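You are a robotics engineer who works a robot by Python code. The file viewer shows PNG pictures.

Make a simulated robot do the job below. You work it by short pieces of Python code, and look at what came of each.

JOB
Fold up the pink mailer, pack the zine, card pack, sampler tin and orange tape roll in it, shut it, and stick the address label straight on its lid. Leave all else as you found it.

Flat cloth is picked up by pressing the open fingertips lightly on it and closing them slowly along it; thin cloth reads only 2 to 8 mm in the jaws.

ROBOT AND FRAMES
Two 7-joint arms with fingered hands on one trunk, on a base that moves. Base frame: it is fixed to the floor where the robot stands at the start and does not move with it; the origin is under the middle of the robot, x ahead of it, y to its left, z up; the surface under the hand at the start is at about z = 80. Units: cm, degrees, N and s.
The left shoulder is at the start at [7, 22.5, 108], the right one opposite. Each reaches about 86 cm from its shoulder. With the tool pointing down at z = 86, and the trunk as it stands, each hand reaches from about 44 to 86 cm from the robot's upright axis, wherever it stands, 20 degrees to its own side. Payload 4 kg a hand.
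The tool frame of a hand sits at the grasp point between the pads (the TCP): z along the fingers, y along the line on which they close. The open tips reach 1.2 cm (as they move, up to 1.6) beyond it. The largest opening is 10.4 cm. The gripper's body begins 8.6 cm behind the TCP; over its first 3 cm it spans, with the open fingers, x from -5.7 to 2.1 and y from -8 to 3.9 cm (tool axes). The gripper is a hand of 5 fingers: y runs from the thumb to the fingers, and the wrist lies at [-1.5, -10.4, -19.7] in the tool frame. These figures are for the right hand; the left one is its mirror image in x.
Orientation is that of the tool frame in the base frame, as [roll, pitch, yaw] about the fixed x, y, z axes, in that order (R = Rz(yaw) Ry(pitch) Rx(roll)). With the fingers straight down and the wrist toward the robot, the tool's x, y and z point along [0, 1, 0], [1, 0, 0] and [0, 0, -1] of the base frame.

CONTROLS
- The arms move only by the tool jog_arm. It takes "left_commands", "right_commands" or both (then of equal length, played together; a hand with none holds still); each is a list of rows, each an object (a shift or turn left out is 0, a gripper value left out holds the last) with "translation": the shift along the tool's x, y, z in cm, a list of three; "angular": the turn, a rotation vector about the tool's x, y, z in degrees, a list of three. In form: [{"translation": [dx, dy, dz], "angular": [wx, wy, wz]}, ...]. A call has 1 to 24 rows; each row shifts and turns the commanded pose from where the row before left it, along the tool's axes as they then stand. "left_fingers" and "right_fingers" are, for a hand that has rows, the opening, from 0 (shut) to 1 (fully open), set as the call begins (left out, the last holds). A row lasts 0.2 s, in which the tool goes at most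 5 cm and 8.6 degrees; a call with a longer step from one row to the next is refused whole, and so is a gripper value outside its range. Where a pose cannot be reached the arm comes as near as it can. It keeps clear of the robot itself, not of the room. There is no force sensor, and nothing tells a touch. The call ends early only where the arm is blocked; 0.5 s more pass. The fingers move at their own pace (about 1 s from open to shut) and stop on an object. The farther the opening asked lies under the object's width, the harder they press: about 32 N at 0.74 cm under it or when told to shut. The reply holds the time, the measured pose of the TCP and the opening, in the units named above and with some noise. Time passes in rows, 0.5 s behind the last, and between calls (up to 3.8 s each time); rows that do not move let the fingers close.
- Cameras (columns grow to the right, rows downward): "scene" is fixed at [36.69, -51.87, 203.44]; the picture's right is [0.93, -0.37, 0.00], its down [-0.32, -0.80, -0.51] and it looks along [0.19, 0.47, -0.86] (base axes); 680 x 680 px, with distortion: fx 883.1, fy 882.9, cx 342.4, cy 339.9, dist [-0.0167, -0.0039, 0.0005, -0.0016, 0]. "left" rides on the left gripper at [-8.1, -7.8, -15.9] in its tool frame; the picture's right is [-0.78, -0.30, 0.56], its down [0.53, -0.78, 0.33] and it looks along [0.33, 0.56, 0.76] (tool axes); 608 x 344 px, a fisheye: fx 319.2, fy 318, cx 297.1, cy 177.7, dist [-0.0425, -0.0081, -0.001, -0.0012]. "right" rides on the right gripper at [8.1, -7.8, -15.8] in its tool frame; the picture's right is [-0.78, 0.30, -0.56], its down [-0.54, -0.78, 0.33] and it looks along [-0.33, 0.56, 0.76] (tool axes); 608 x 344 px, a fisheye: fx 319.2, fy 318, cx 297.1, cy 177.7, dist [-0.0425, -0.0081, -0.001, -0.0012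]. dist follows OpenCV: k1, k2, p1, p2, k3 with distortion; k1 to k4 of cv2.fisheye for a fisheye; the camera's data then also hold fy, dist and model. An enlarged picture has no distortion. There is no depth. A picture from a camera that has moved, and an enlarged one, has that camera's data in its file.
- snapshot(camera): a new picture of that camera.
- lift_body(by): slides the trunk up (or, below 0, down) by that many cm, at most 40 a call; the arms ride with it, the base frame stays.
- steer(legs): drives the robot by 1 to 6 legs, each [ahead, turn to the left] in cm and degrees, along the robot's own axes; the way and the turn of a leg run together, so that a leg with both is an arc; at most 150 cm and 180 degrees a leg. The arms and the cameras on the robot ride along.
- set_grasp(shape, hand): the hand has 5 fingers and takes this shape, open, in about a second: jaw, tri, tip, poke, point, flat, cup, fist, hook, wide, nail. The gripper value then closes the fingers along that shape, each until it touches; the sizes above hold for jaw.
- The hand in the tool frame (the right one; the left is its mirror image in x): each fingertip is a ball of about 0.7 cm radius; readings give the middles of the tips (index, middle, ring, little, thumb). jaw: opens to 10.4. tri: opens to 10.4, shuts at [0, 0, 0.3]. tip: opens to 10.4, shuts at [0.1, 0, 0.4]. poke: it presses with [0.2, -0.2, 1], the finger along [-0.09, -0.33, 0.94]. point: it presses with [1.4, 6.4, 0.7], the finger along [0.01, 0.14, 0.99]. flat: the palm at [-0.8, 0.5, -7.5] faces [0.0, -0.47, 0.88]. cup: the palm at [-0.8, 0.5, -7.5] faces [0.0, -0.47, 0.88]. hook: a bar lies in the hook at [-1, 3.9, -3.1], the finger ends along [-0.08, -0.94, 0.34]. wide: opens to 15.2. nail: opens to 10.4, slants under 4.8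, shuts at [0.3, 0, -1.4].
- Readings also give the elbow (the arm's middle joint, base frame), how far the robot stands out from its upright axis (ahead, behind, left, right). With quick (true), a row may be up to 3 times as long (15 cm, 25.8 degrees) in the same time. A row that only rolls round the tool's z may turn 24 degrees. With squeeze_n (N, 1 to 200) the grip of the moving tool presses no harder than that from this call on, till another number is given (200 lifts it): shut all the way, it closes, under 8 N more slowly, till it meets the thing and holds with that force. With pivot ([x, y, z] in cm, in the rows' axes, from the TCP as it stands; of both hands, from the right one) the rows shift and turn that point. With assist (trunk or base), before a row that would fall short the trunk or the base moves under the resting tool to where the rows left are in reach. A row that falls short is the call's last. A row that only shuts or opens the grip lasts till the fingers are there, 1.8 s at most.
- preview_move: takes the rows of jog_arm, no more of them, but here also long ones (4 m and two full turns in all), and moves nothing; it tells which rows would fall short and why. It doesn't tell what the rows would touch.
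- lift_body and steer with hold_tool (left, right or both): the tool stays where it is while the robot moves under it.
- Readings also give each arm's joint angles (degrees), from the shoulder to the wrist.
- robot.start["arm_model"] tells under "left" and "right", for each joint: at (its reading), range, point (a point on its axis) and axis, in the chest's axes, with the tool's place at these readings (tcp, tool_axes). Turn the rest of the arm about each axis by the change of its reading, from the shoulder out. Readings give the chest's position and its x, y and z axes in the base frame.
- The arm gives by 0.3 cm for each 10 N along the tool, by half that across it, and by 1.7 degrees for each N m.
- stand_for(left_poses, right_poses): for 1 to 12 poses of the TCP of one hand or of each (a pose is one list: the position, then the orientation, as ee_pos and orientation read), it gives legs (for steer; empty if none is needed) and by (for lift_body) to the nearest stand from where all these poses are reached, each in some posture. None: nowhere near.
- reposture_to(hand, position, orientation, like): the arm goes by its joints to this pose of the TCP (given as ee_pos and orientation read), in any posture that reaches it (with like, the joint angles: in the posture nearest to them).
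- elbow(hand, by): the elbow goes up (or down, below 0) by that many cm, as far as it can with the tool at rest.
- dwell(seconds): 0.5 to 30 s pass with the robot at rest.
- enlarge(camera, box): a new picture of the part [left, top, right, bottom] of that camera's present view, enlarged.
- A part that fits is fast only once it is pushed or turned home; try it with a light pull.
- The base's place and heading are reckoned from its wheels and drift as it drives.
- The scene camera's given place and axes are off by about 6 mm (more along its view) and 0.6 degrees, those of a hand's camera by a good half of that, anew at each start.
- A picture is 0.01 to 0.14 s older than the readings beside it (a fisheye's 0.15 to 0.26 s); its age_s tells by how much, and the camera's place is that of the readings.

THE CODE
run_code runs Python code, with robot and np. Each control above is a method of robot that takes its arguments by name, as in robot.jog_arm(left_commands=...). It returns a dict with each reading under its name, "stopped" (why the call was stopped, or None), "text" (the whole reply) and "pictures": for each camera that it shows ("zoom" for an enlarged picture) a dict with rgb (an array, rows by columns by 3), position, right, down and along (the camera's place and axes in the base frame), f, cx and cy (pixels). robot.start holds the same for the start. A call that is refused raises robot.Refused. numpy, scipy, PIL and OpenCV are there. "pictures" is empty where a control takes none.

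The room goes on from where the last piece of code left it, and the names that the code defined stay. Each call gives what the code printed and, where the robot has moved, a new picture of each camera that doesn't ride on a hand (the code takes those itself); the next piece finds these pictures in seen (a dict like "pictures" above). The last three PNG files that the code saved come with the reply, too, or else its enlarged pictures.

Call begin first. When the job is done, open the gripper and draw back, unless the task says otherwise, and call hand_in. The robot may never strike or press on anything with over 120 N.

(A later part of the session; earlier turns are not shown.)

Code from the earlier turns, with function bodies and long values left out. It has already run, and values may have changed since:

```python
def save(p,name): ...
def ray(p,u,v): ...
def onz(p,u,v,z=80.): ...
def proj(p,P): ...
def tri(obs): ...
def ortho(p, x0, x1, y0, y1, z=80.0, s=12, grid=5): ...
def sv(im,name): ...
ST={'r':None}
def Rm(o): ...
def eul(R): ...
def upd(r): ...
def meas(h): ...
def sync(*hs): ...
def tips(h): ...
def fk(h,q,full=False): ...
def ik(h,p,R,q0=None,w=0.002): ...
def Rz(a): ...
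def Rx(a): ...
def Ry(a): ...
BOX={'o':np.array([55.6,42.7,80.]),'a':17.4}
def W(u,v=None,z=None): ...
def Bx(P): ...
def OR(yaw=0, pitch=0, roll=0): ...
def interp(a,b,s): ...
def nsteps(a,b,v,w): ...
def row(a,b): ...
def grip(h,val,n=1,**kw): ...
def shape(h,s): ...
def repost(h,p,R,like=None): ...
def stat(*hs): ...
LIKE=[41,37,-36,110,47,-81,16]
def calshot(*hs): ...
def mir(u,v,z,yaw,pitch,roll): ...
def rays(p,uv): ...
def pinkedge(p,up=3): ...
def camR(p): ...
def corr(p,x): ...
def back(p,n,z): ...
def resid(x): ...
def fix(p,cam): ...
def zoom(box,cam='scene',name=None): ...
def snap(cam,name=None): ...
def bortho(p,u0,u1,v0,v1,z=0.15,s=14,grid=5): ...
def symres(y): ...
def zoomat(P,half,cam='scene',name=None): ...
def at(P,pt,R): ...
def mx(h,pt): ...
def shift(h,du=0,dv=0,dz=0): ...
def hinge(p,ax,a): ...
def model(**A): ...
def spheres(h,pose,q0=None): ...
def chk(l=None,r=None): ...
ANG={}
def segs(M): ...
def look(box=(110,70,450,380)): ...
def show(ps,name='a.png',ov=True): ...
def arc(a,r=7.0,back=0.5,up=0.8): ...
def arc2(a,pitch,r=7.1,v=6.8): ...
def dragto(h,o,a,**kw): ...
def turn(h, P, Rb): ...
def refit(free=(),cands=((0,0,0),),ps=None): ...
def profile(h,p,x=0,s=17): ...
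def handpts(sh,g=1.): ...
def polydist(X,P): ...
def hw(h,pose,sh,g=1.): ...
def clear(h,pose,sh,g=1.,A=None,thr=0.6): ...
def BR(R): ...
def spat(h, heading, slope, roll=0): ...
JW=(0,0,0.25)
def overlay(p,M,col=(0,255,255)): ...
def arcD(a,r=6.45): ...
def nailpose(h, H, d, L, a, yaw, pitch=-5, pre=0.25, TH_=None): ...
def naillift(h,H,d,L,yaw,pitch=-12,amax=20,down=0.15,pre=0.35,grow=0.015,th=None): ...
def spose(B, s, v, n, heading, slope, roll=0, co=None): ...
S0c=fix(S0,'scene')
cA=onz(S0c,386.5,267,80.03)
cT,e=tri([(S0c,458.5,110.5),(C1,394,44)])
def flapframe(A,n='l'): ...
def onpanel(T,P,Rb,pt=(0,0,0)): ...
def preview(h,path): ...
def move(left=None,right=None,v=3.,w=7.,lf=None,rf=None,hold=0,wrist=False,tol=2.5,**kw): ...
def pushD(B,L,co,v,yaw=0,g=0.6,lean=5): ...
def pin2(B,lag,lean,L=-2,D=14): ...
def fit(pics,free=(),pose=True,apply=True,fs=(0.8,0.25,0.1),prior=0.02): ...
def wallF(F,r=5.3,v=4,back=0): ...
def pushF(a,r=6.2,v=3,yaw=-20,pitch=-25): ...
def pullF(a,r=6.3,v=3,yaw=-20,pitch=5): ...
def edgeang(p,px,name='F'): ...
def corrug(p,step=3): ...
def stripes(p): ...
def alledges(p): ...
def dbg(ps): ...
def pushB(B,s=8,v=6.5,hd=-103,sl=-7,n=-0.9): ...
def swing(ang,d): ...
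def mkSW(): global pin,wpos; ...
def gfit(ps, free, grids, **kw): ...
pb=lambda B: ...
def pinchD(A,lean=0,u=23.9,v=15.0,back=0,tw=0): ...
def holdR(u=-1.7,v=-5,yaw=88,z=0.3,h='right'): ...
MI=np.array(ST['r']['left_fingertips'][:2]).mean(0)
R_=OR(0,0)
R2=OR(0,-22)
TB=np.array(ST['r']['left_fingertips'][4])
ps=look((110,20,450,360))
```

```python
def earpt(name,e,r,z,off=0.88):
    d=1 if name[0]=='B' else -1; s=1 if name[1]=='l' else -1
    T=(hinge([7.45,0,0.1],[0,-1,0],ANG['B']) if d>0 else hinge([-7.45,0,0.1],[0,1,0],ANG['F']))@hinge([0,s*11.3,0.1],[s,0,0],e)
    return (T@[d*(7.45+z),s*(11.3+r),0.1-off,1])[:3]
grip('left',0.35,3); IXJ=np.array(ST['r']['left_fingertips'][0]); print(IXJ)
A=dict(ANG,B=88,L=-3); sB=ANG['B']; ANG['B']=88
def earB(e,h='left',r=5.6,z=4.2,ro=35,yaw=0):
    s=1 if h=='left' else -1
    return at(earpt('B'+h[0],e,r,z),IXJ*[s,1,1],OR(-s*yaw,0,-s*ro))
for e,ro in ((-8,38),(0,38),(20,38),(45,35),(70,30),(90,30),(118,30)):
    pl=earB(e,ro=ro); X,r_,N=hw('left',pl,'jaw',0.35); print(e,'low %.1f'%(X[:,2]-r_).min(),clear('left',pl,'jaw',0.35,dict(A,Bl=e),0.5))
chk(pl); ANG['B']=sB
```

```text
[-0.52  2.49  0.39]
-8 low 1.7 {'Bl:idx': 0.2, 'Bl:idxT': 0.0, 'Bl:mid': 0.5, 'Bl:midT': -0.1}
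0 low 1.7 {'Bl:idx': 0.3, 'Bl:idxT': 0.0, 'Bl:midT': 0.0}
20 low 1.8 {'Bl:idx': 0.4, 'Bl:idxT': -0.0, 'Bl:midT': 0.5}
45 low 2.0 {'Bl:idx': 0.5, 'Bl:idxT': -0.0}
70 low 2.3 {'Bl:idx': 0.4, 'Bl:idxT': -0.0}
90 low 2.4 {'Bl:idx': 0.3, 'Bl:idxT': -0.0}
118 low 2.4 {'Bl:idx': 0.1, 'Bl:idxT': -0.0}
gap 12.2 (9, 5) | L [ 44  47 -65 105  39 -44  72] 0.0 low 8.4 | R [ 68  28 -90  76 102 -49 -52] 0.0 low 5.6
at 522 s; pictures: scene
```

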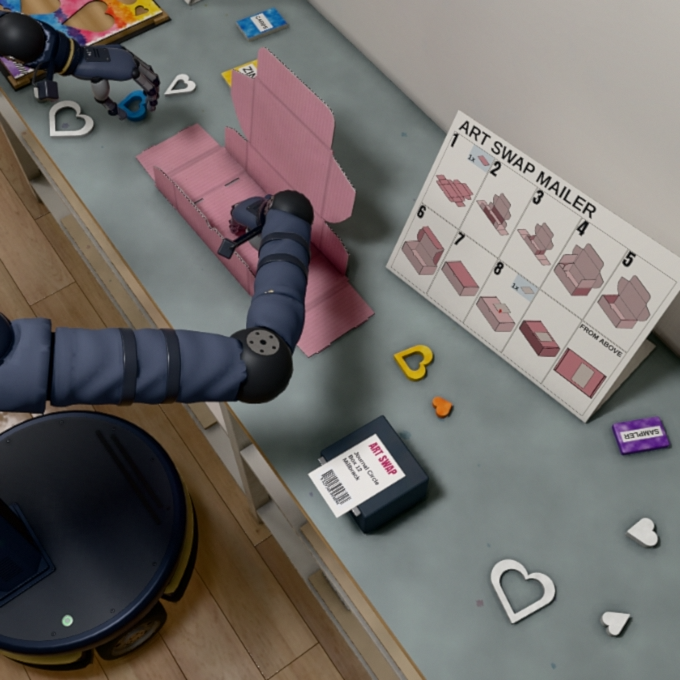

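```python
ANG['B']=87
p0=earB(-14,ro=38); off=lambda p,du=0,dv=0,dz=0:(p[0]+Rz(BOX['a'])@np.array([du,dv,dz],float),p[1])
move(left=[off(p0,dv=7,dz=5),off(p0,dv=5),p0],v=2)
move(left=[earB(e,ro=ro) for e,ro in ((0,38),(15,38),(30,37),(45,35),(60,32),(75,30),(90,30),(105,30),(121,30))],v=0.8,hold=2); stat('left')
ANG['Bl']=118; ps=look((110,20,450,360)); show(ps,'b.png')
move(left=[earB(e,ro=30) for e in (105,90,72)],v=1); move(left=shift('left',dv=6,dz=8,du=-3),hold=1)
ps=look((110,20,450,360)); gfit(ps,['B','L','Bl'],[range(80,95,3),range(-8,5,3),range(70,115,5)]); show(ps)
```

```text
left jaw w 3.65 tcp [-0.08 10.01  4.5 ] y [1. 0. 0.] z [ 0.   -0.5  -0.87] q [46.1, 47.5, -68.0, 104.4, 38.3, -43.0, 73.6] elb [-30.  44.  24.]
   idx [2.42 9.34 4.47] mid [ 2.45 10.72  3.68] thb [-2.71  9.87  4.25]
fit d [-0.01 -0.1   0.05] {'B': 89.8, 'L': -3.9, 'Bl': 81.6} med 0.11
at 536 s; pictures: scene, b.png, a.png
```

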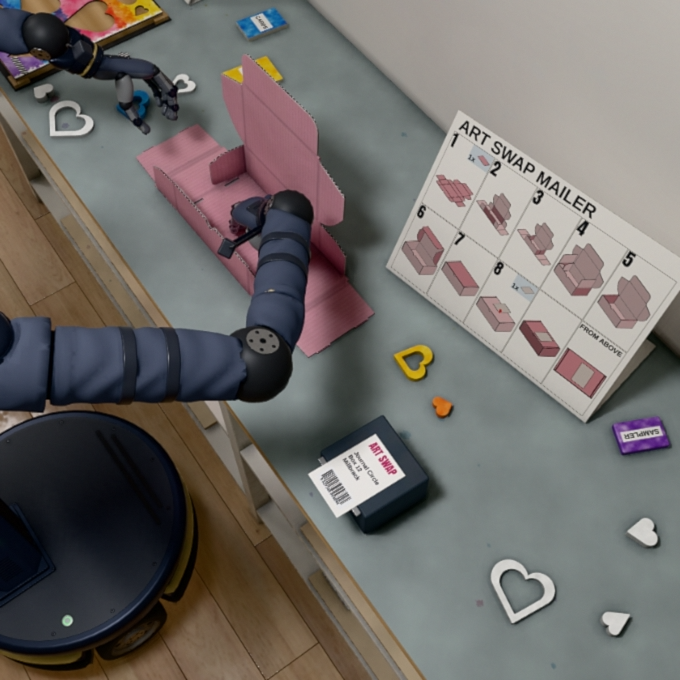

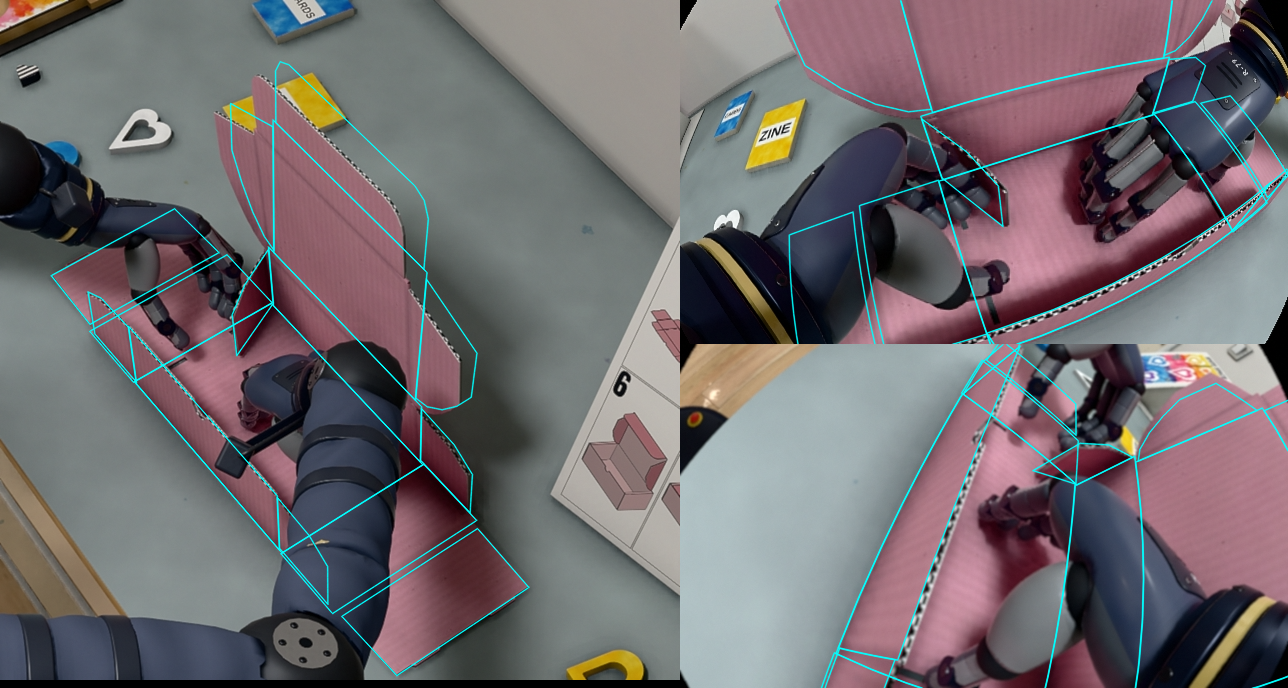

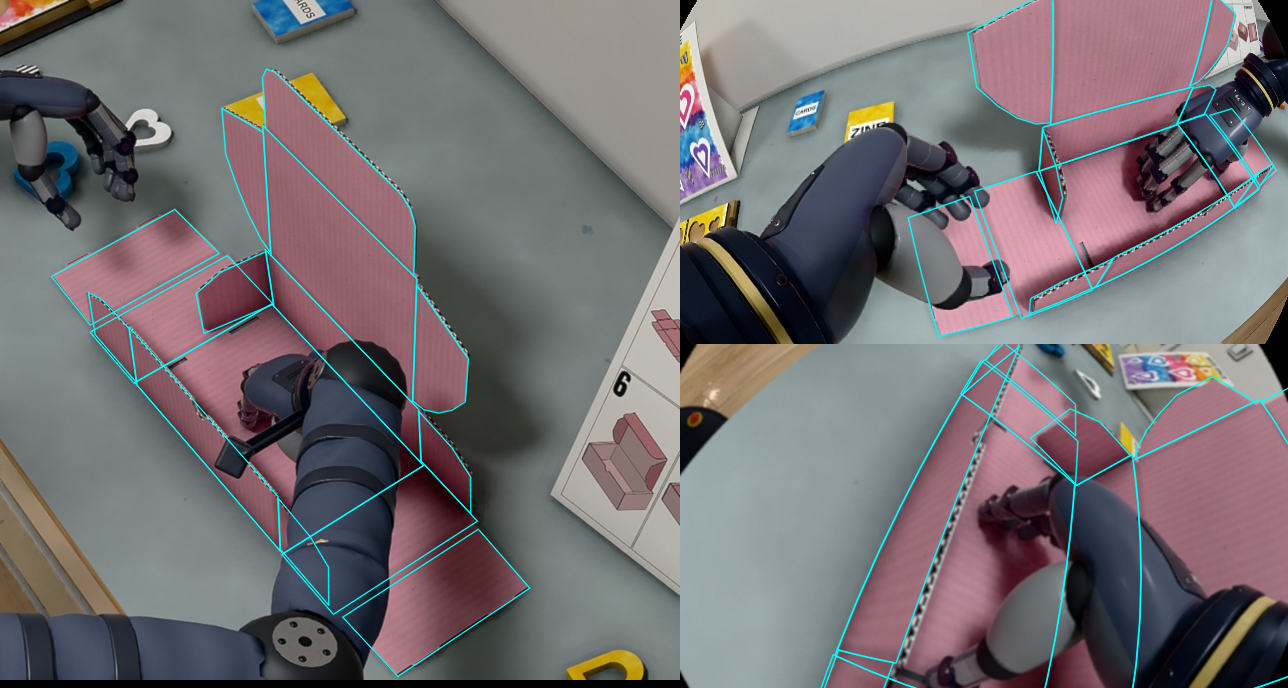

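```python
print(clear('left',earB(135,ro=34),'jaw',0.35,dict(ANG,Bl=135),0.5))
move(left=[off(earB(70,ro=30),dv=3,dz=2),earB(70,ro=30)],v=2)
move(left=[earB(e,ro=ro) for e,ro in ((85,30),(100,30),(118,32),(135,35))],v=0.8,hold=2)
move(left=[earB(e,ro=32) for e in (120,100,82)],v=1); move(left=shift('left',dv=6,dz=8,du=-3),hold=1)
ps=look((110,20,450,360)); gfit(ps,['Bl'],[range(70,115,4)]); show(ps)
def earF(e,h='left',r=5.4,z=4.2,ro=20,yaw=0,pit=-10):
    s=1 if h=='left' else -1
    return at(earpt('F'+h[0],e,r,z),IXJ*[s,1,1],OR(-s*yaw,pit,-s*ro))
ANG['F']=93
FP=((-12,20,0),(0,20,0),(20,20,0),(45,20,0),(70,25,5),(90,30,10),(110,35,15),(135,40,15))
for e,ro,yaw in FP:
    pl=earF(e,ro=ro,yaw=yaw); X,r_,N=hw('left',pl,'jaw',0.35); print(e,'low %.1f'%(X[:,2]-r_).min(),clear('left',pl,'jaw',0.35,dict(ANG,Fl=max(e,0)),0.5))
```

```text
{'Bl:idx': 0.0, 'Bl:idxT': -0.0, 'Bl:mid': 0.4}
fit d [ 0.08  0.09 -0.06] {'Bl': 88.8} med 0.12
-12 low 2.8 {'Fl:mid': -0.1}
0 low 2.7 {'Fl:idx': -0.4, 'Fl:idxT': -0.0, 'Fl:mid': -0.6, 'Fl:midT': -0.0}
20 low 2.6 {'Fl:idx': -0.2, 'Fl:idxT': -0.0, 'Fl:mid': -0.1, 'Fl:midT': 0.5}
45 low 2.5 {'Fl:idx': -0.0, 'Fl:idxT': -0.0}
70 low 2.2 {'Fl:idx': 0.1, 'Fl:idxT': -0.1}
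90 low 1.9 {'Fl:idx': 0.3, 'Fl:idxT': -0.0}
110 low 1.6 {'F:thb': -0.0, 'F:thbT': -0.2, 'Fl:idx': 0.4, 'Fl:idxT': -0.0, 'Fl:thb': -0.0, 'Fl:thbT': -0.4, 'Bl:mid': -0.1}
135 low 1.4 {'F:thb': 0.0, 'F:thbT': -0.5, 'Fl:idx': 0.5, 'Fl:idxT': -0.0, 'Bl:mid': -0.3, 'Bl:rng': 0.0}
at 545 s; pictures: scene, a.png
```

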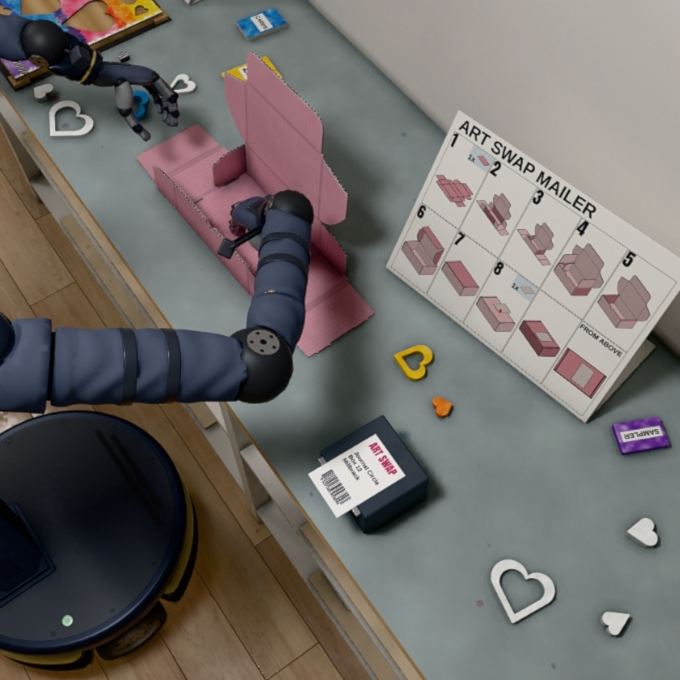

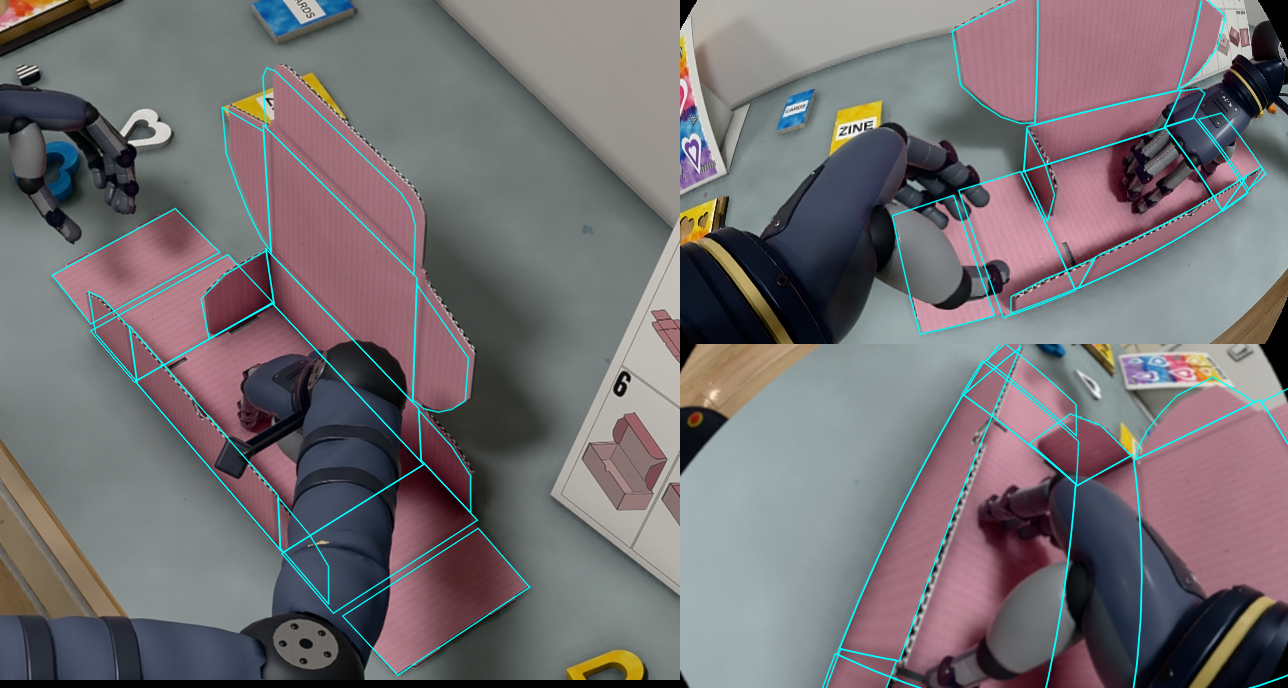

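```python
grip('left',1,3); IXO=np.array(ST['r']['left_fingertips'][0]); print(IXO)
def earF(e,h='left',r=4.9,z=4.2,ro=20,yaw=0,pit=-10):
    s=1 if h=='left' else -1
    return at(earpt('F'+h[0],e,r,z),IXO*[s,1,1],OR(-s*yaw,pit,-s*ro))
FP=((-14,10,-5),(0,10,-5),(20,10,-5),(45,15,-5),(70,20,0),(90,22,0),(110,25,0),(135,28,0))
for e,ro,yaw in FP:
    pl=earF(e,ro=ro,yaw=yaw,pit=-5); X,r_,N=hw('left',pl,'jaw',1); print(e,'low %.1f'%(X[:,2]-r_).min(),clear('left',pl,'jaw',1,dict(ANG,Fl=max(e,0)),0.5))
chk(earF(0,ro=10,yaw=-5,pit=-5)); chk(pl)
```

```text
[-0.6   5.8   0.32]
-14 low 2.6 {}
0 low 2.5 {'Fl:idx': 0.3, 'Fl:idxT': -0.1, 'Fl:mid': -0.3, 'Fl:midT': 0.1}
20 low 2.5 {'Fl:idx': 0.3, 'Fl:idxT': -0.1, 'Fl:mid': 0.4}
45 low 2.3 {'Fl:idx': 0.3, 'Fl:idxT': -0.0}
70 low 2.2 {'Fl:idx': 0.3, 'Fl:idxT': -0.0}
90 low 2.2 {'Fl:idx': 0.2, 'Fl:idxT': -0.0}
110 low 2.1 {'Fl:idx': 0.1, 'Fl:idxT': 0.0}
135 low 2.0 {'Fl:idx': -0.1, 'Fl:idxT': 0.0}
gap 20.0 (5, 5) | L [ 34  59 -72 135   8 -73  89] 0.0 low 8.8 | R [ 68  28 -90  76 102 -49 -52] 0.0 low 5.6
gap 13.4 (5, 5) | L [ 30  51 -63 122  14 -52  88] 0.0 low 7.9 | R [ 68  28 -90  76 102 -49 -52] 0.0 low 5.6
at 552 s; pictures: scene
```

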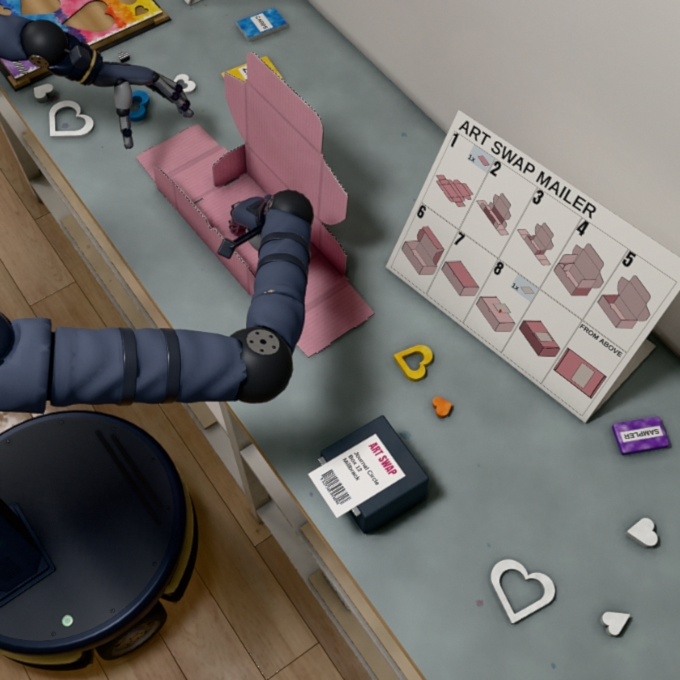

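```python
def doearF(h,emax=136):
    s=1 if h=='left' else -1
    P=[earF(e,h,ro=ro,yaw=yaw,pit=-5) for e,ro,yaw in ((-16,10,-5),(0,10,-5),(15,10,-5),(30,12,-5),(45,15,-5),(60,18,-2),(75,20,0),(90,22,0),(105,24,0),(120,27,0),(emax,30,0))]
    move(**{h:[off(P[0],du=2,dv=s*2,dz=8),off(P[0],dz=5),P[0]]},v=2.5)
    move(**{h:P[1:]},v=0.8,hold=2); stat(h)
    move(**{h:[P[9],P[8],P[7],off(P[6],dv=s*0.5)]},v=1); move(**{h:shift(h,dv=s*3,dz=9,du=-1)},hold=1)
doearF('left')
ps=look((110,20,450,360)); gfit(ps,['F','Fl'],[range(84,98,3),range(70,115,5)]); fit(ps,['B','L','Bl','F','Fl'],fs=(0.3,0.1)); show(ps)
```

```text
left off by [ 0.05  0.32 -0.37] 0.4
left jaw w 9.75 tcp [-9.01  8.88  3.39] y [1.   0.04 0.08] z [ 0.09 -0.5  -0.86] q [36.9, 53.5, -72.1, 122.2, 11.6, -47.9, 95.8] elb [-35.  47.  24.]
   idx [-3.53  8.44  3.77] mid [-3.09  9.78  2.99] thb [-14.81   8.59   2.77]
fit d [  2.12  -2.35 -12.65] {'F': 95.4, 'Fl': 135.0} med 0.11
fit d [-0.02  0.02  0.  ] {'B': 86.7, 'L': -2.3, 'Bl': 91.2, 'F': 95.6, 'Fl': 135.3} med 0.07
at 565 s; pictures: scene, a.png
```

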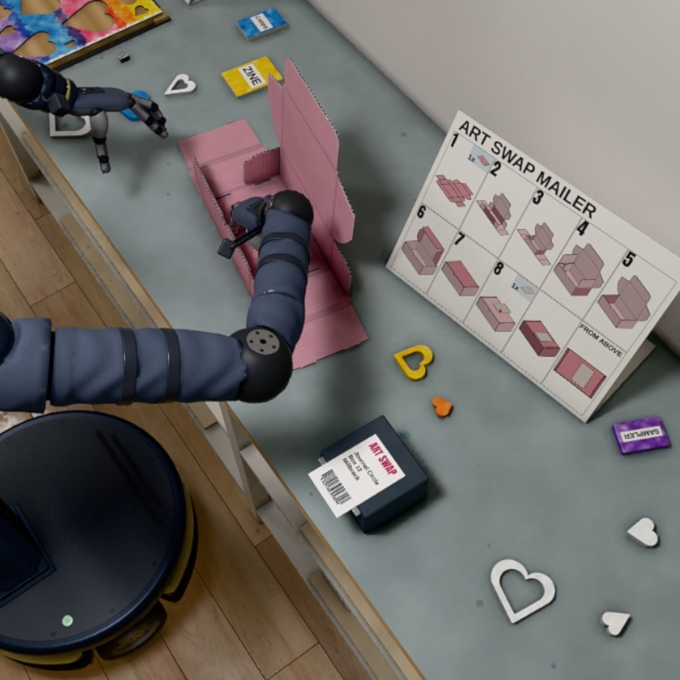

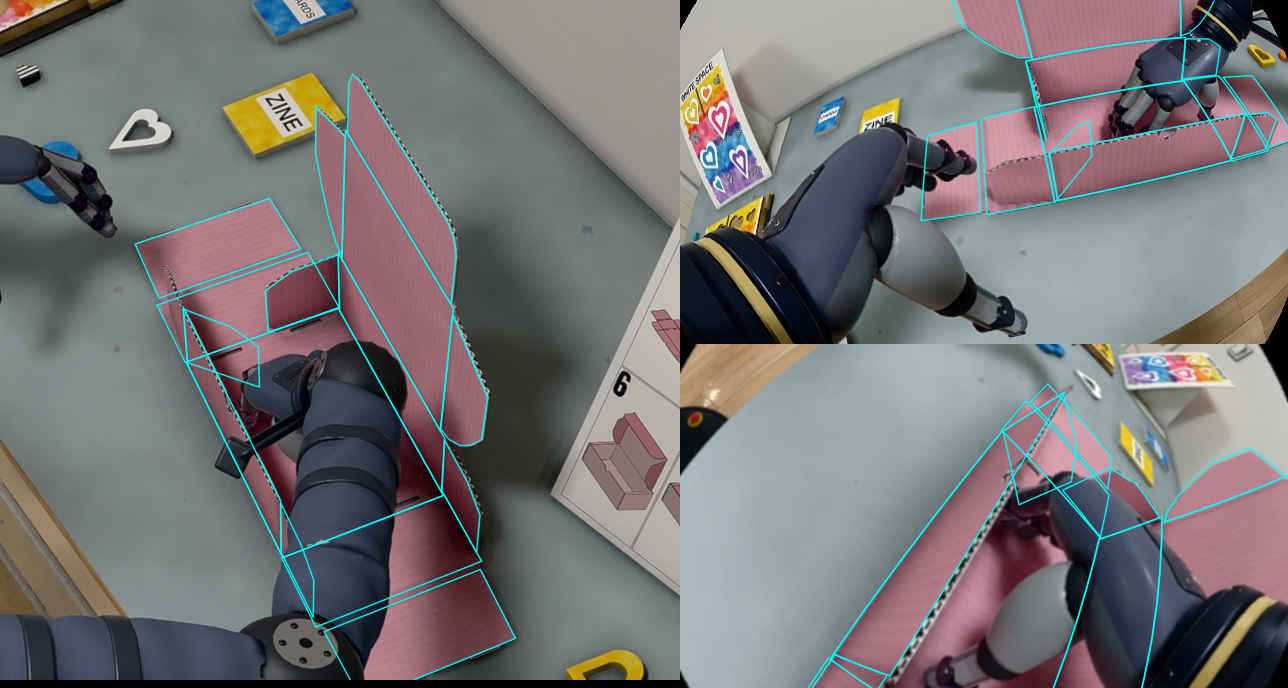

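```python
ANG['Fl']=10; fit(ps,['F','Fl'],fs=(0.3,0.1)); stat('right')
move(right=shift('right',du=1,dz=3)); move(right=shift('right',dz=11)); move(right=(W(-8,-24,18),OR(45,-5)))
grip('left',0.35,3); MI=np.array(ST['r']['left_fingertips'][:2]).mean(0)
R_=OR(8,0); print(clear('left',at((-4.5,6.5,3.5),MI,R_),'jaw',0.35,None,0.8))
move(left=[at((-4.8,6.5,12),MI,R_),at((-4.8,6.5,3.5),MI,R_)],v=2); move(left=at((-12,6,3.5),MI,R_),v=0.7,hold=1)
move(left=shift('left',du=1.2),v=1); move(left=shift('left',dz=10)); move(left=shift('left',dv=14,du=2,dz=2),hold=1)
BOX['a']+=8; BOX['o']=BOX['o']+[-3.5,0,0]; ps=look((110,20,450,360)); fit(ps,[],fs=(2,0.8,0.25)); gfit(ps,['F','Fl'],[range(84,98,3),range(-5,30,5)]); show(ps); print(BOX)
```

```text
fit d [-0.   -0.01  0.  ] {'F': 95.6, 'Fl': 4.7} med 0.07
right jaw w 9.56 tcp [-3.24 -3.3   1.35] y [-0.18  0.98  0.02] z [-0.    0.02 -1.  ] q [67.7, 28.6, -89.5, 77.6, 102.7, -48.2, -52.2] elb [-15. -39.  29.]
   idx [-4.89  2.16  1.1 ] mid [-3.24  2.72  1.12] thb [-2.3  -9.07  1.12]
right off by [-0.13 -0.12  0.43] 0.2
right off by [-0.15 -0.43  0.17] 0.3
{}
left off by [-0.16  0.28 -0.42] 0.3
left off by [-0.16  0.19 -0.34] 0.2
fit d [-0.93  0.37  1.25] {} med 0.15
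fit d [ 0.06  0.05 -0.01] {'F': 89.5, 'Fl': 6.3} med 0.06
{'o': array([54.56, 39.71, 80.03]), 'a': np.float64(11.764492524304012)}
at 583 s; pictures: scene, a.png
```

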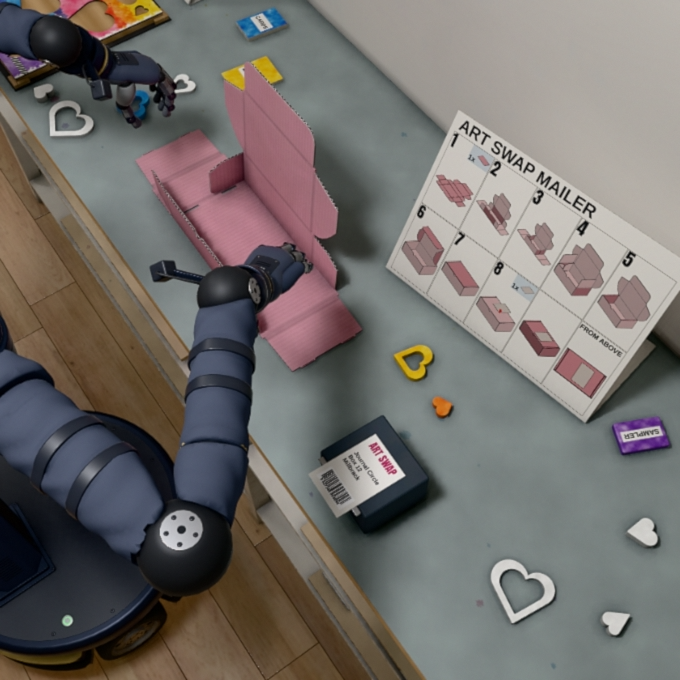

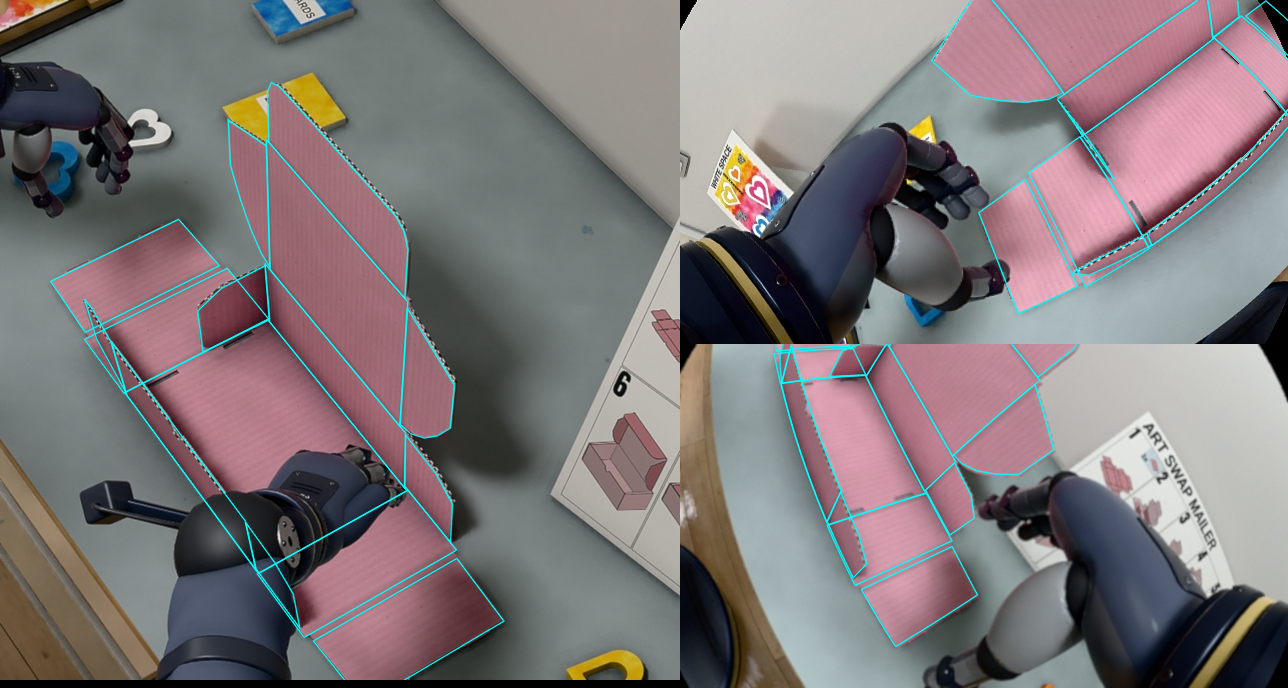

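```python
holdR(v=-4.5)
R_=OR(0,0)
move(left=[at((-5,7,12),MI,R_),at((-5,7,6.2),MI,R_)],v=2); move(left=at((-9.3,7,6.0),MI,R_),v=0.6,hold=1); move(left=at((-6,7,6.3),MI,R_),v=1); move(left=[shift('left',dz=6),shift('left',dz=8,dv=12)],hold=1)
ps=look((110,20,450,360)); gfit(ps,['F'],[range(72,94,2)])
grip('left',1,3)
def earP(h,L,z=2.3,r=5.4): return [earF(e,h,r=r,z=z,ro=ro,yaw=yaw,pit=-8) for e,ro,yaw in L]
P=earP('left',((-14,3,-14),(3,3,-14),(18,3,-12),(32,5,-8),(46,8,-5)))
for e,pl in zip((0,3,18,32,46),P): X,r_,N=hw('left',pl,'jaw',1); print(e,'low %.1f'%(X[:,2]-r_).min(),clear('left',pl,'jaw',1,dict(ANG,Fl=e),0.4))
move(left=[off(P[0],du=2,dv=2,dz=10),off(P[0],dz=6),P[0]],v=2.5); move(left=P[1:],v=0.6,hold=1)
ps=look((110,20,450,360)); gfit(ps,['F','Fl'],[range(76,98,3),range(0,60,5)]); show(ps)
```

```text
right off by [-0.12 -0.13  0.4 ] 0.4
right off by [-0.18 -0.04  0.76] 1.1
left off by [ 0.1   0.38 -0.42] 0.6
left off by [ 0.1   0.24 -0.3 ] 0.5
fit d [-0.03  0.08  0.03] {'F': 80.5} med 0.09
0 low -0.3 {'table:thbT': -0.3}
3 low -0.1 {'Fl:idx': 0.2, 'Fl:idxT': -0.0, 'Fl:mid': -0.2, 'table:thbT': -0.1}
18 low 0.2 {'Fl:idx': 0.1, 'Fl:idxT': -0.0, 'Fl:mid': 0.2, 'table:thbT': 0.2}
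32 low 0.4 {'Fl:idx': 0.1, 'Fl:idxT': -0.0, 'table:thbT': 0.4}
46 low 0.5 {'Fl:idx': 0.1, 'Fl:idxT': -0.0}
Traceback (most recent call last):
  File "code99", line 10, in <module>
    move(left=[off(P[0],du=2,dv=2,dz=10),off(P[0],dz=6),P[0]],v=2.5); move(left=P[1:],v=0.6,hold=1)
    ~~~~^^^^^^^^^^^^^^^^^^^^^^^^^^^^^^^^^^^^^^^^^^^^^^^^^^^^^^^^^^^^
  File "code56", line 20, in move
    if 'every row is in reach' not in pv['text']: raise RuntimeError(pv['text'])
                                                  ^^^^^^^^^^^^^^^^^^^^^^^^^^^^^^
RuntimeError: left hand would fall short: row 3 (row 3: joint 4 at its end (1 is at the shoulder); short by 0.5 cm and 1.0 degrees; another posture of the arm reaches the last pose; with assist the robot looks for a place from which the rows are in reach)
left fingertips at the last pose, as now bent (base frame): [[41.6, 54.1, 81.8], [40.8, 55.6, 81.6], [40.0, 57.1, 81.9], [38.9, 58.3, 83.6], [30.8, 49.5, 80.2]]
at 606 s; pictures: scene, 711_zoom.png
```

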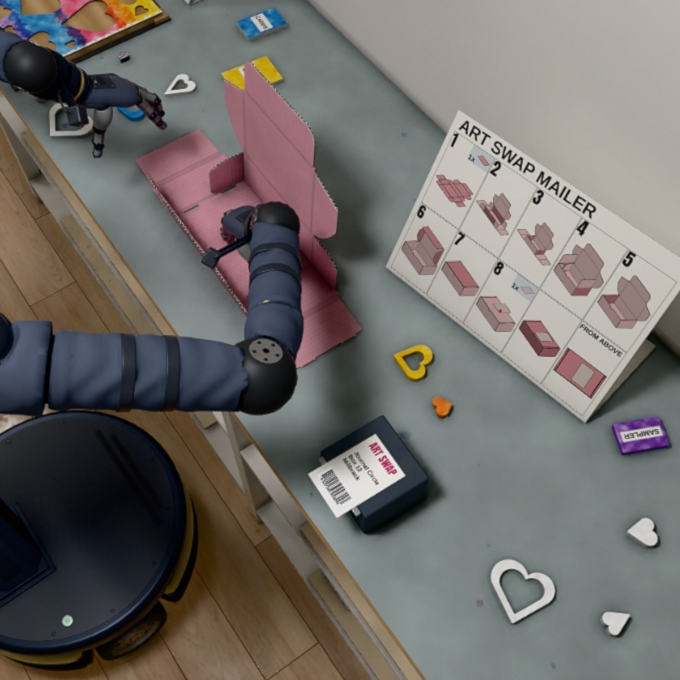

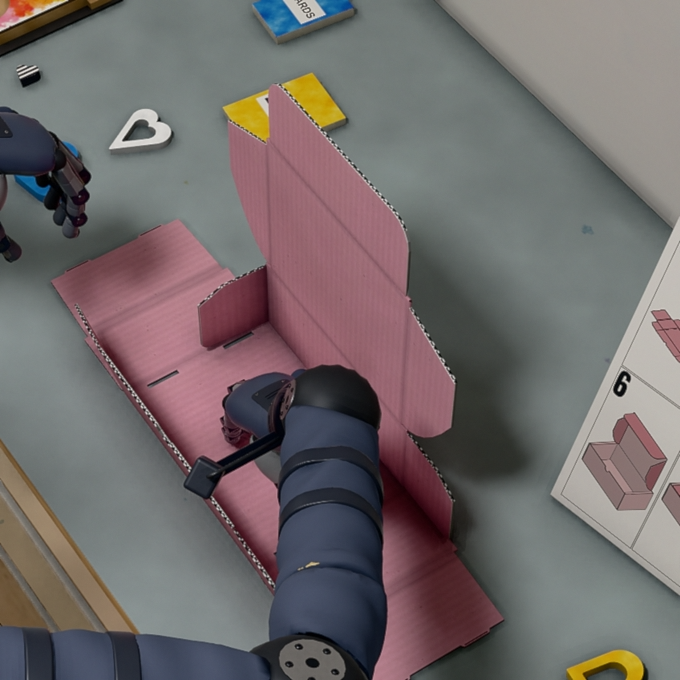

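```python
shape('left','point'); PT1=np.array([1.42,6.3,-0.05]); print(ST['r']['left_fingertips'][0])
def earF(e,h='left',r=5.4,z=2.4,hd=0,pit=-25):
    s=1 if h=='left' else -1
    return at(earpt('F'+h[0],e,r,z),mx(h,PT1),OR(-s*hd,pit,0))
EF=((-14,25,2.4),(3,28,2.4),(18,35,2.3),(32,45,2.2),(46,55,2.1),(60,65,2.1),(75,75,2.2),(90,85,2.5),(105,92,3),(120,98,3.6),(136,104,4.2))
for e,hd,z in EF:
    pl=earF(e,hd=hd,z=z); X,r_,N=hw('left',pl,'point'); q,er=ik('left',*pl,np.array(LIKE,float)); print(e,'low %.1f'%(X[:,2]-r_).min(),np.round(q),round(er,1),clear('left',pl,'point',1,dict(ANG,Fl=max(e,0)),0.4))
chk(pl)
```

```text
[-1.35, 6.63, -0.26]
-14 low 1.2 [-27.  42.  -9. 124.  28. -23.   3.] 0.0 {}
3 low 1.5 [-22.  49. -14. 121.  33. -20.   4.] 0.0 {'Fl:idx': 0.2, 'Fl:idxT': 0.0}
18 low 1.6 [ -7.  62. -31. 116.  39. -11.   8.] 0.0 {'Fl:idx': 0.3, 'Fl:idxT': 0.0}
32 low 1.8 [ 42.  71. -85. 108.  33.   5.  25.] 0.0 {'Fl:idx': 0.3, 'Fl:idxT': 0.0}
46 low 1.8 [ -1.  31.  -0.  99.  84. -61. -64.] 0.0 {'Fl:idx': 0.3, 'Fl:idxT': 0.0}
60 low 2.0 [  9.  29.  -3.  89.  87. -71. -72.] 0.0 {'Fl:idx': 0.3, 'Fl:idxT': 0.0}
75 low 2.2 [ 18.  28.  -8.  79.  89. -80. -79.] 0.0 {'Fl:idx': 0.4, 'Fl:idxT': 0.0}
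90 low 2.6 [ 27.  25. -12.  69.  89. -88. -85.] 0.0 {'Fl:idxT': 0.0}
105 low 3.1 [ 33.  23. -15.  63.  89. -93. -89.] 0.0 {'Fl:idxT': 0.0}
120 low 3.6 [ 37.  20. -17.  59.  88. -97. -92.] 0.0 {'Fl:idxT': 0.0}
136 low 4.1 [  40.   18.  -19.   56.   88. -101.  -94.] 0.0 {'Fl:idxT': 0.0, 'Bl:mid': 0.4, 'Bl:rng': -0.6, 'Bl:lit': -0.6}
gap 13.6 (6, 6) | L [ 42  23 -32  56  99 -94 -95] 0.0 low 5.2 | R [ 69  32 -94  84  99 -43 -44] 0.0 low 5.6
at 610 s; pictures: scene
```

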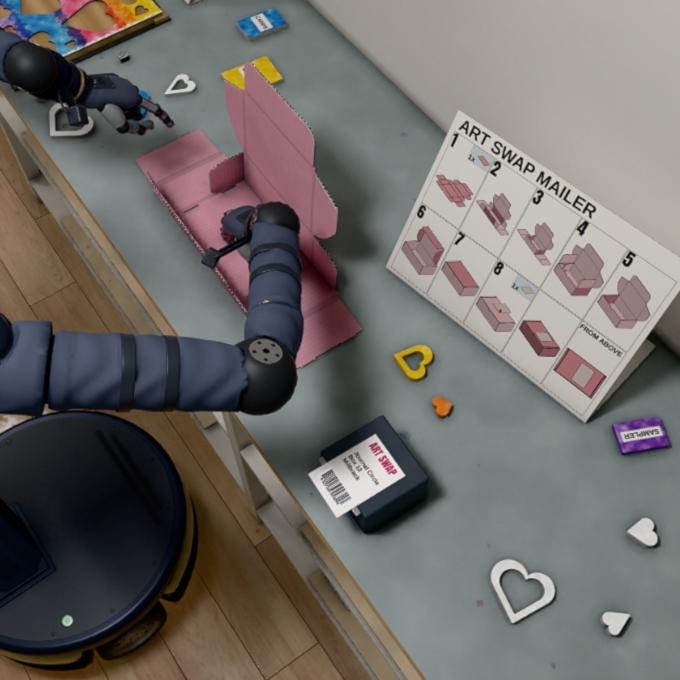

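```python
PT1=np.array([1.35,6.5,-0.2])
P=[earF(e,hd=hd,z=z) for e,hd,z in EF]
move(left=[off(P[0],du=1,dv=2,dz=8),P[0]],v=2.5); move(left=P[1:5],v=0.6,w=5,hold=1); stat('left')
ps=look((110,20,450,360)); gfit(ps,['F','Fl'],[range(76,98,3),range(0,60,5)]); show(ps)
```

```text
left off by [-0.05  0.35 -0.39] 0.4
left off by [ 0.03  0.28 -0.29] 0.3
left point w 0.0 tcp [-6.76 21.5  -0.51] y [ 0.52 -0.74  0.42] z [ 0.24 -0.35 -0.91] q [16.8, 60.9, -45.0, 97.6, -57.3, 28.0, 102.7] elb [-42.  49.  24.]
   idx [-4.65 15.94  2.06] mid [-7.71 24.57  4.34] thb [-7.34 19.14  3.2 ]
fit d [0.08 0.08 0.  ] {'F': 86.6, 'Fl': 39.7} med 0.05
at 618 s; pictures: scene, a.png
```

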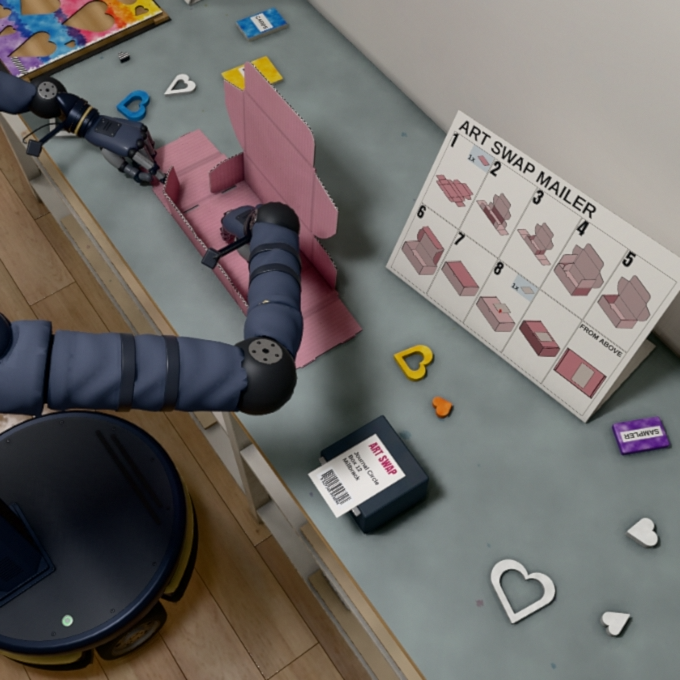

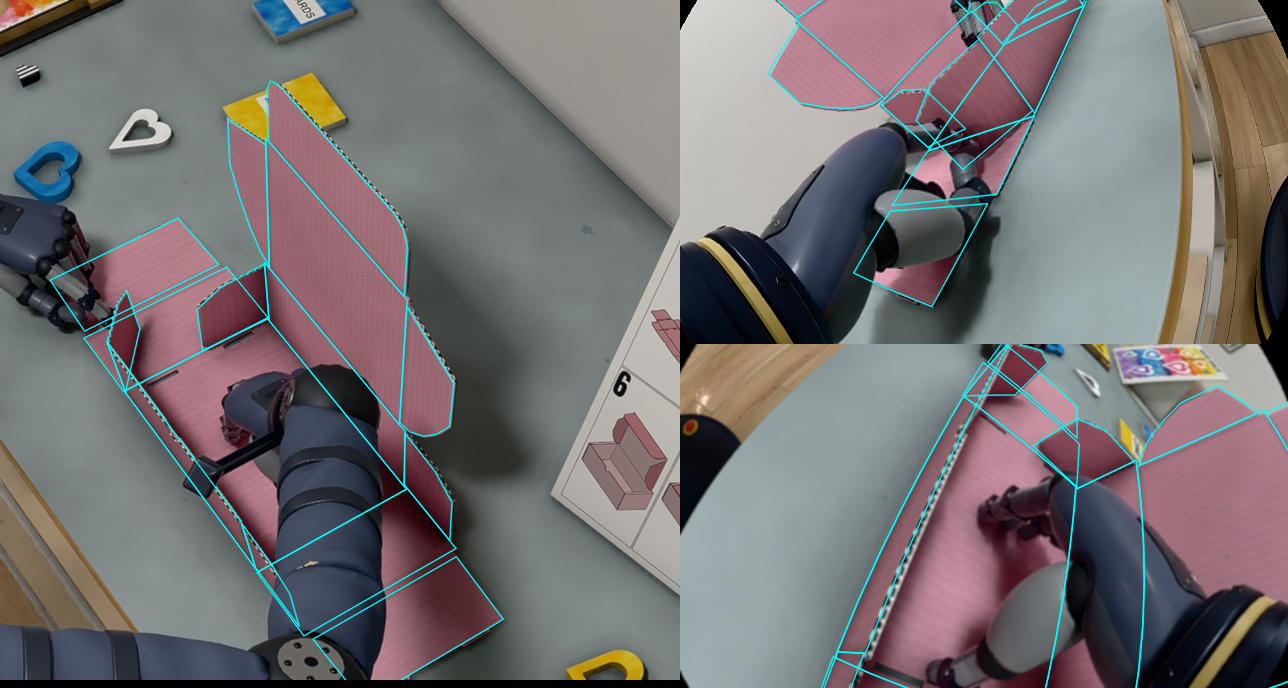

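```python
ANG['F']=85
P=[earF(e,hd=hd,z=z,pit=pit) for e,hd,z,pit in ((55,62,2.1,-25),(70,72,2.2,-25),(85,80,2.6,-24),(100,86,3.4,-20),(115,88,4.2,-15),(128,88,4.8,-10),(138,88,5.0,-8))]
print(clear('left',P[-1],'point',1,dict(ANG,Fl=138),0.4))
move(left=P,v=0.6,w=5,hold=2); stat('left')
move(left=[P[5],P[4],P[3],P[2],P[1]],v=1); move(left=shift('left',dv=4,dz=9),hold=1)
ps=look((110,20,450,360)); gfit(ps,['F','Fl'],[range(76,98,3),range(70,115,5)]); fit(ps,['B','L','Bl','F','Fl'],fs=(0.3,0.1)); show(ps)
```

```text
{'Fl:idx': 0.3, 'Fl:idxT': 0.1}
left point w 0.0 tcp [-2.52 14.52  4.14] y [ 0.03 -0.99  0.13] z [ 0.01 -0.13 -0.99] q [50.5, 43.9, -61.3, 84.7, -76.8, 64.3, 113.1] elb [-28.  43.  25.]
   idx [-3.73  8.2   4.86] mid [-1.62 16.03  9.69] thb [-4.26 11.82  7.2 ]
left off by [ 0.25  0.31 -0.26] 0.4
left off by [ 0.23  0.35 -0.28] 0.4
fit d [-0.02 -0.02 -0.06] {'F': 81.9, 'Fl': 92.9} med 0.06
fit d [-0.02 -0.01 -0.06] {'B': 87.1, 'L': -2.9, 'Bl': 90.1, 'F': 82.0, 'Fl': 92.7} med 0.05
at 628 s; pictures: scene, a.png
```

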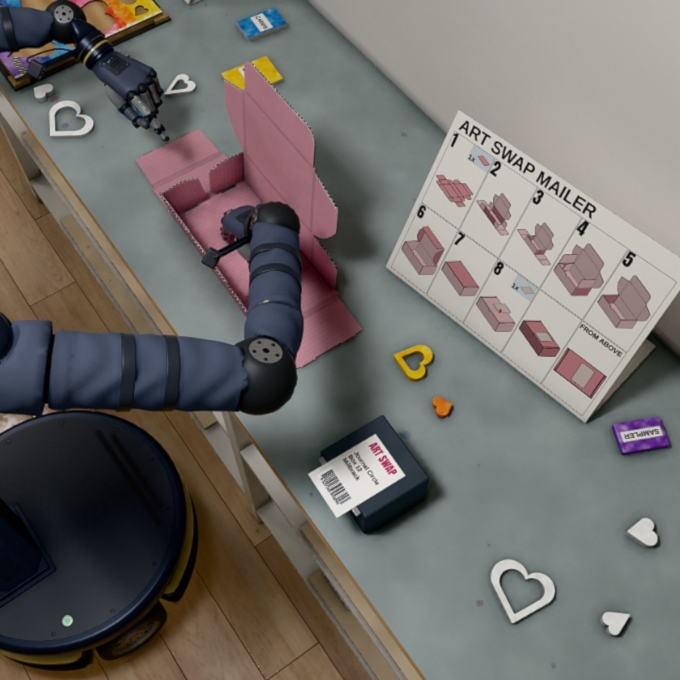

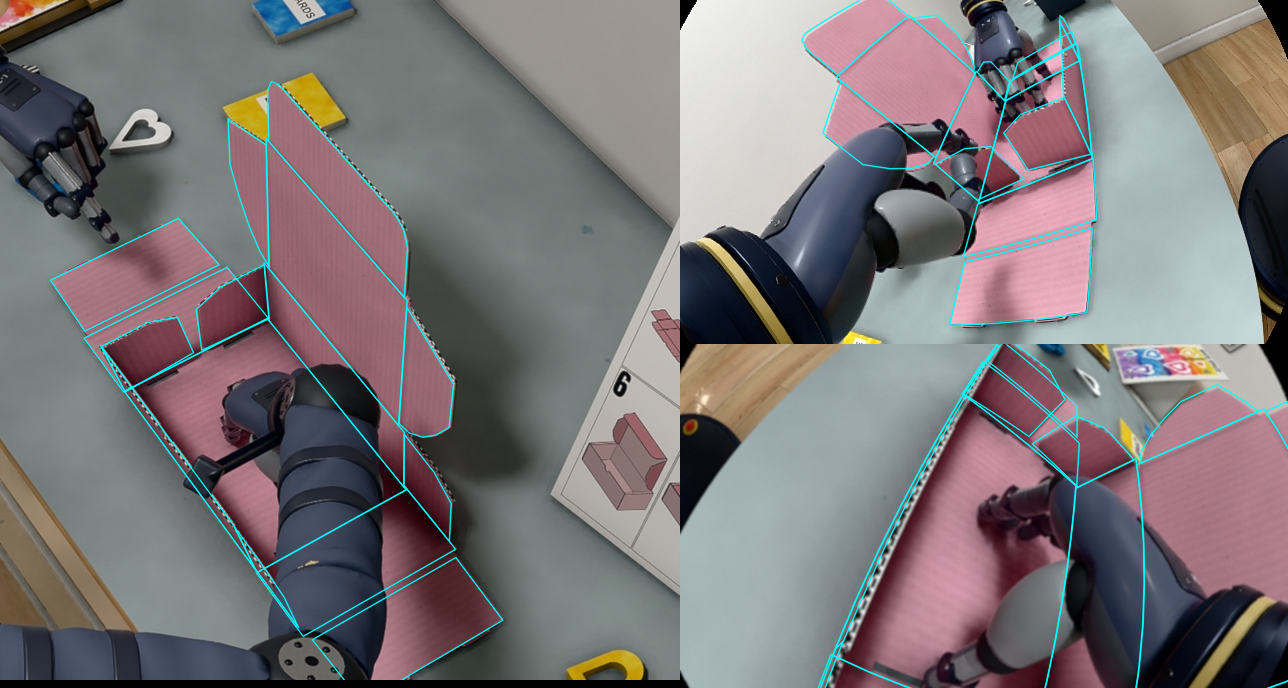

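```python
move(right=shift('right',dz=12)); move(right=(W(-4,-24,16),OR(30,-5)))
shape('left','jaw')
print(clear('left',at((-1.7,2,1),JW,OR(-88)),'jaw',1,None,1.2).keys())
holdR(v=2,h='left'); stat('left')
grip('right',0.35,3); print(ST['r']['right_fingertips'][0]); IXJ=np.array([-0.58,2.52,0.39])
ps=look((110,20,450,360)); fit(ps,['B','L','F'],fs=(0.3,0.1)); E=np.linspace(Bx(cA),Bx(cT),60); print(Bx(cA))
ANG['B']=88
p0=earB(-14,'right',ro=38,z=3.9)
for pl in (off(p0,dv=-5),off(p0,dv=-6,dz=5,du=-3),p0):
    X,r_,N=hw('right',pl,'jaw',0.35)
    n=np.cross(Bx(cT)-Bx(cA),Bx(onz(S0c,587,422,80.03))-Bx(cA)); n/=np.linalg.norm(n); n*=-np.sign(n[0]); print('card gap %.1f'%(((X-Bx(cA))@n-r_).min()),'low %.1f'%(X[:,2]-r_).min())
chk(None,earB(135,'right',ro=35))
```

```text
right off by [-0.31 -0.27  0.31] 0.2
dict_keys(['base:idx', 'base:idxT', 'base:mid', 'base:midT', 'base:rng', 'base:rngT', 'base:thb', 'base:thbT', 'table:idx', 'table:idxT', 'table:mid', 'table:midT', 'table:rngT', 'table:thb', 'table:thbT'])
left off by [ 0.18  0.26 -0.4 ] 0.2
left off by [ 0.23  0.16 -0.33] 0.2
left off by [0.2  0.1  0.62] 1.7
left jaw w 9.64 tcp [-1.5   2.1   1.17] y [ 0.03 -1.    0.03] z [ 0.01 -0.03 -1.  ] q [54.7, 27.0, -70.1, 80.9, -93.0, 59.2, 129.9] elb [-23.  34.  23.]
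   idx [-1.92 -3.71  1.04] mid [-0.16 -3.73  1.04] thb [-1.71  8.06  0.91]
[0.53, 2.48, 0.34]
fit d [ 0.03 -0.33  0.37] {'B': 87.1, 'L': -2.7, 'F': 82.2} med 0.06
[ 17.44 -18.96  -0.  ]
card gap 7.1 low 1.3
card gap 12.2 low 6.3
card gap 6.2 low 1.3
gap 8.8 (5, 9) | L [ 55  26 -71  80 -94  60 130] 0.0 low 5.6 | R [ 48  47 -74 107  32 -39  86] 0.0 low 7.6
at 643 s; pictures: scene, 750_zoom.png
```

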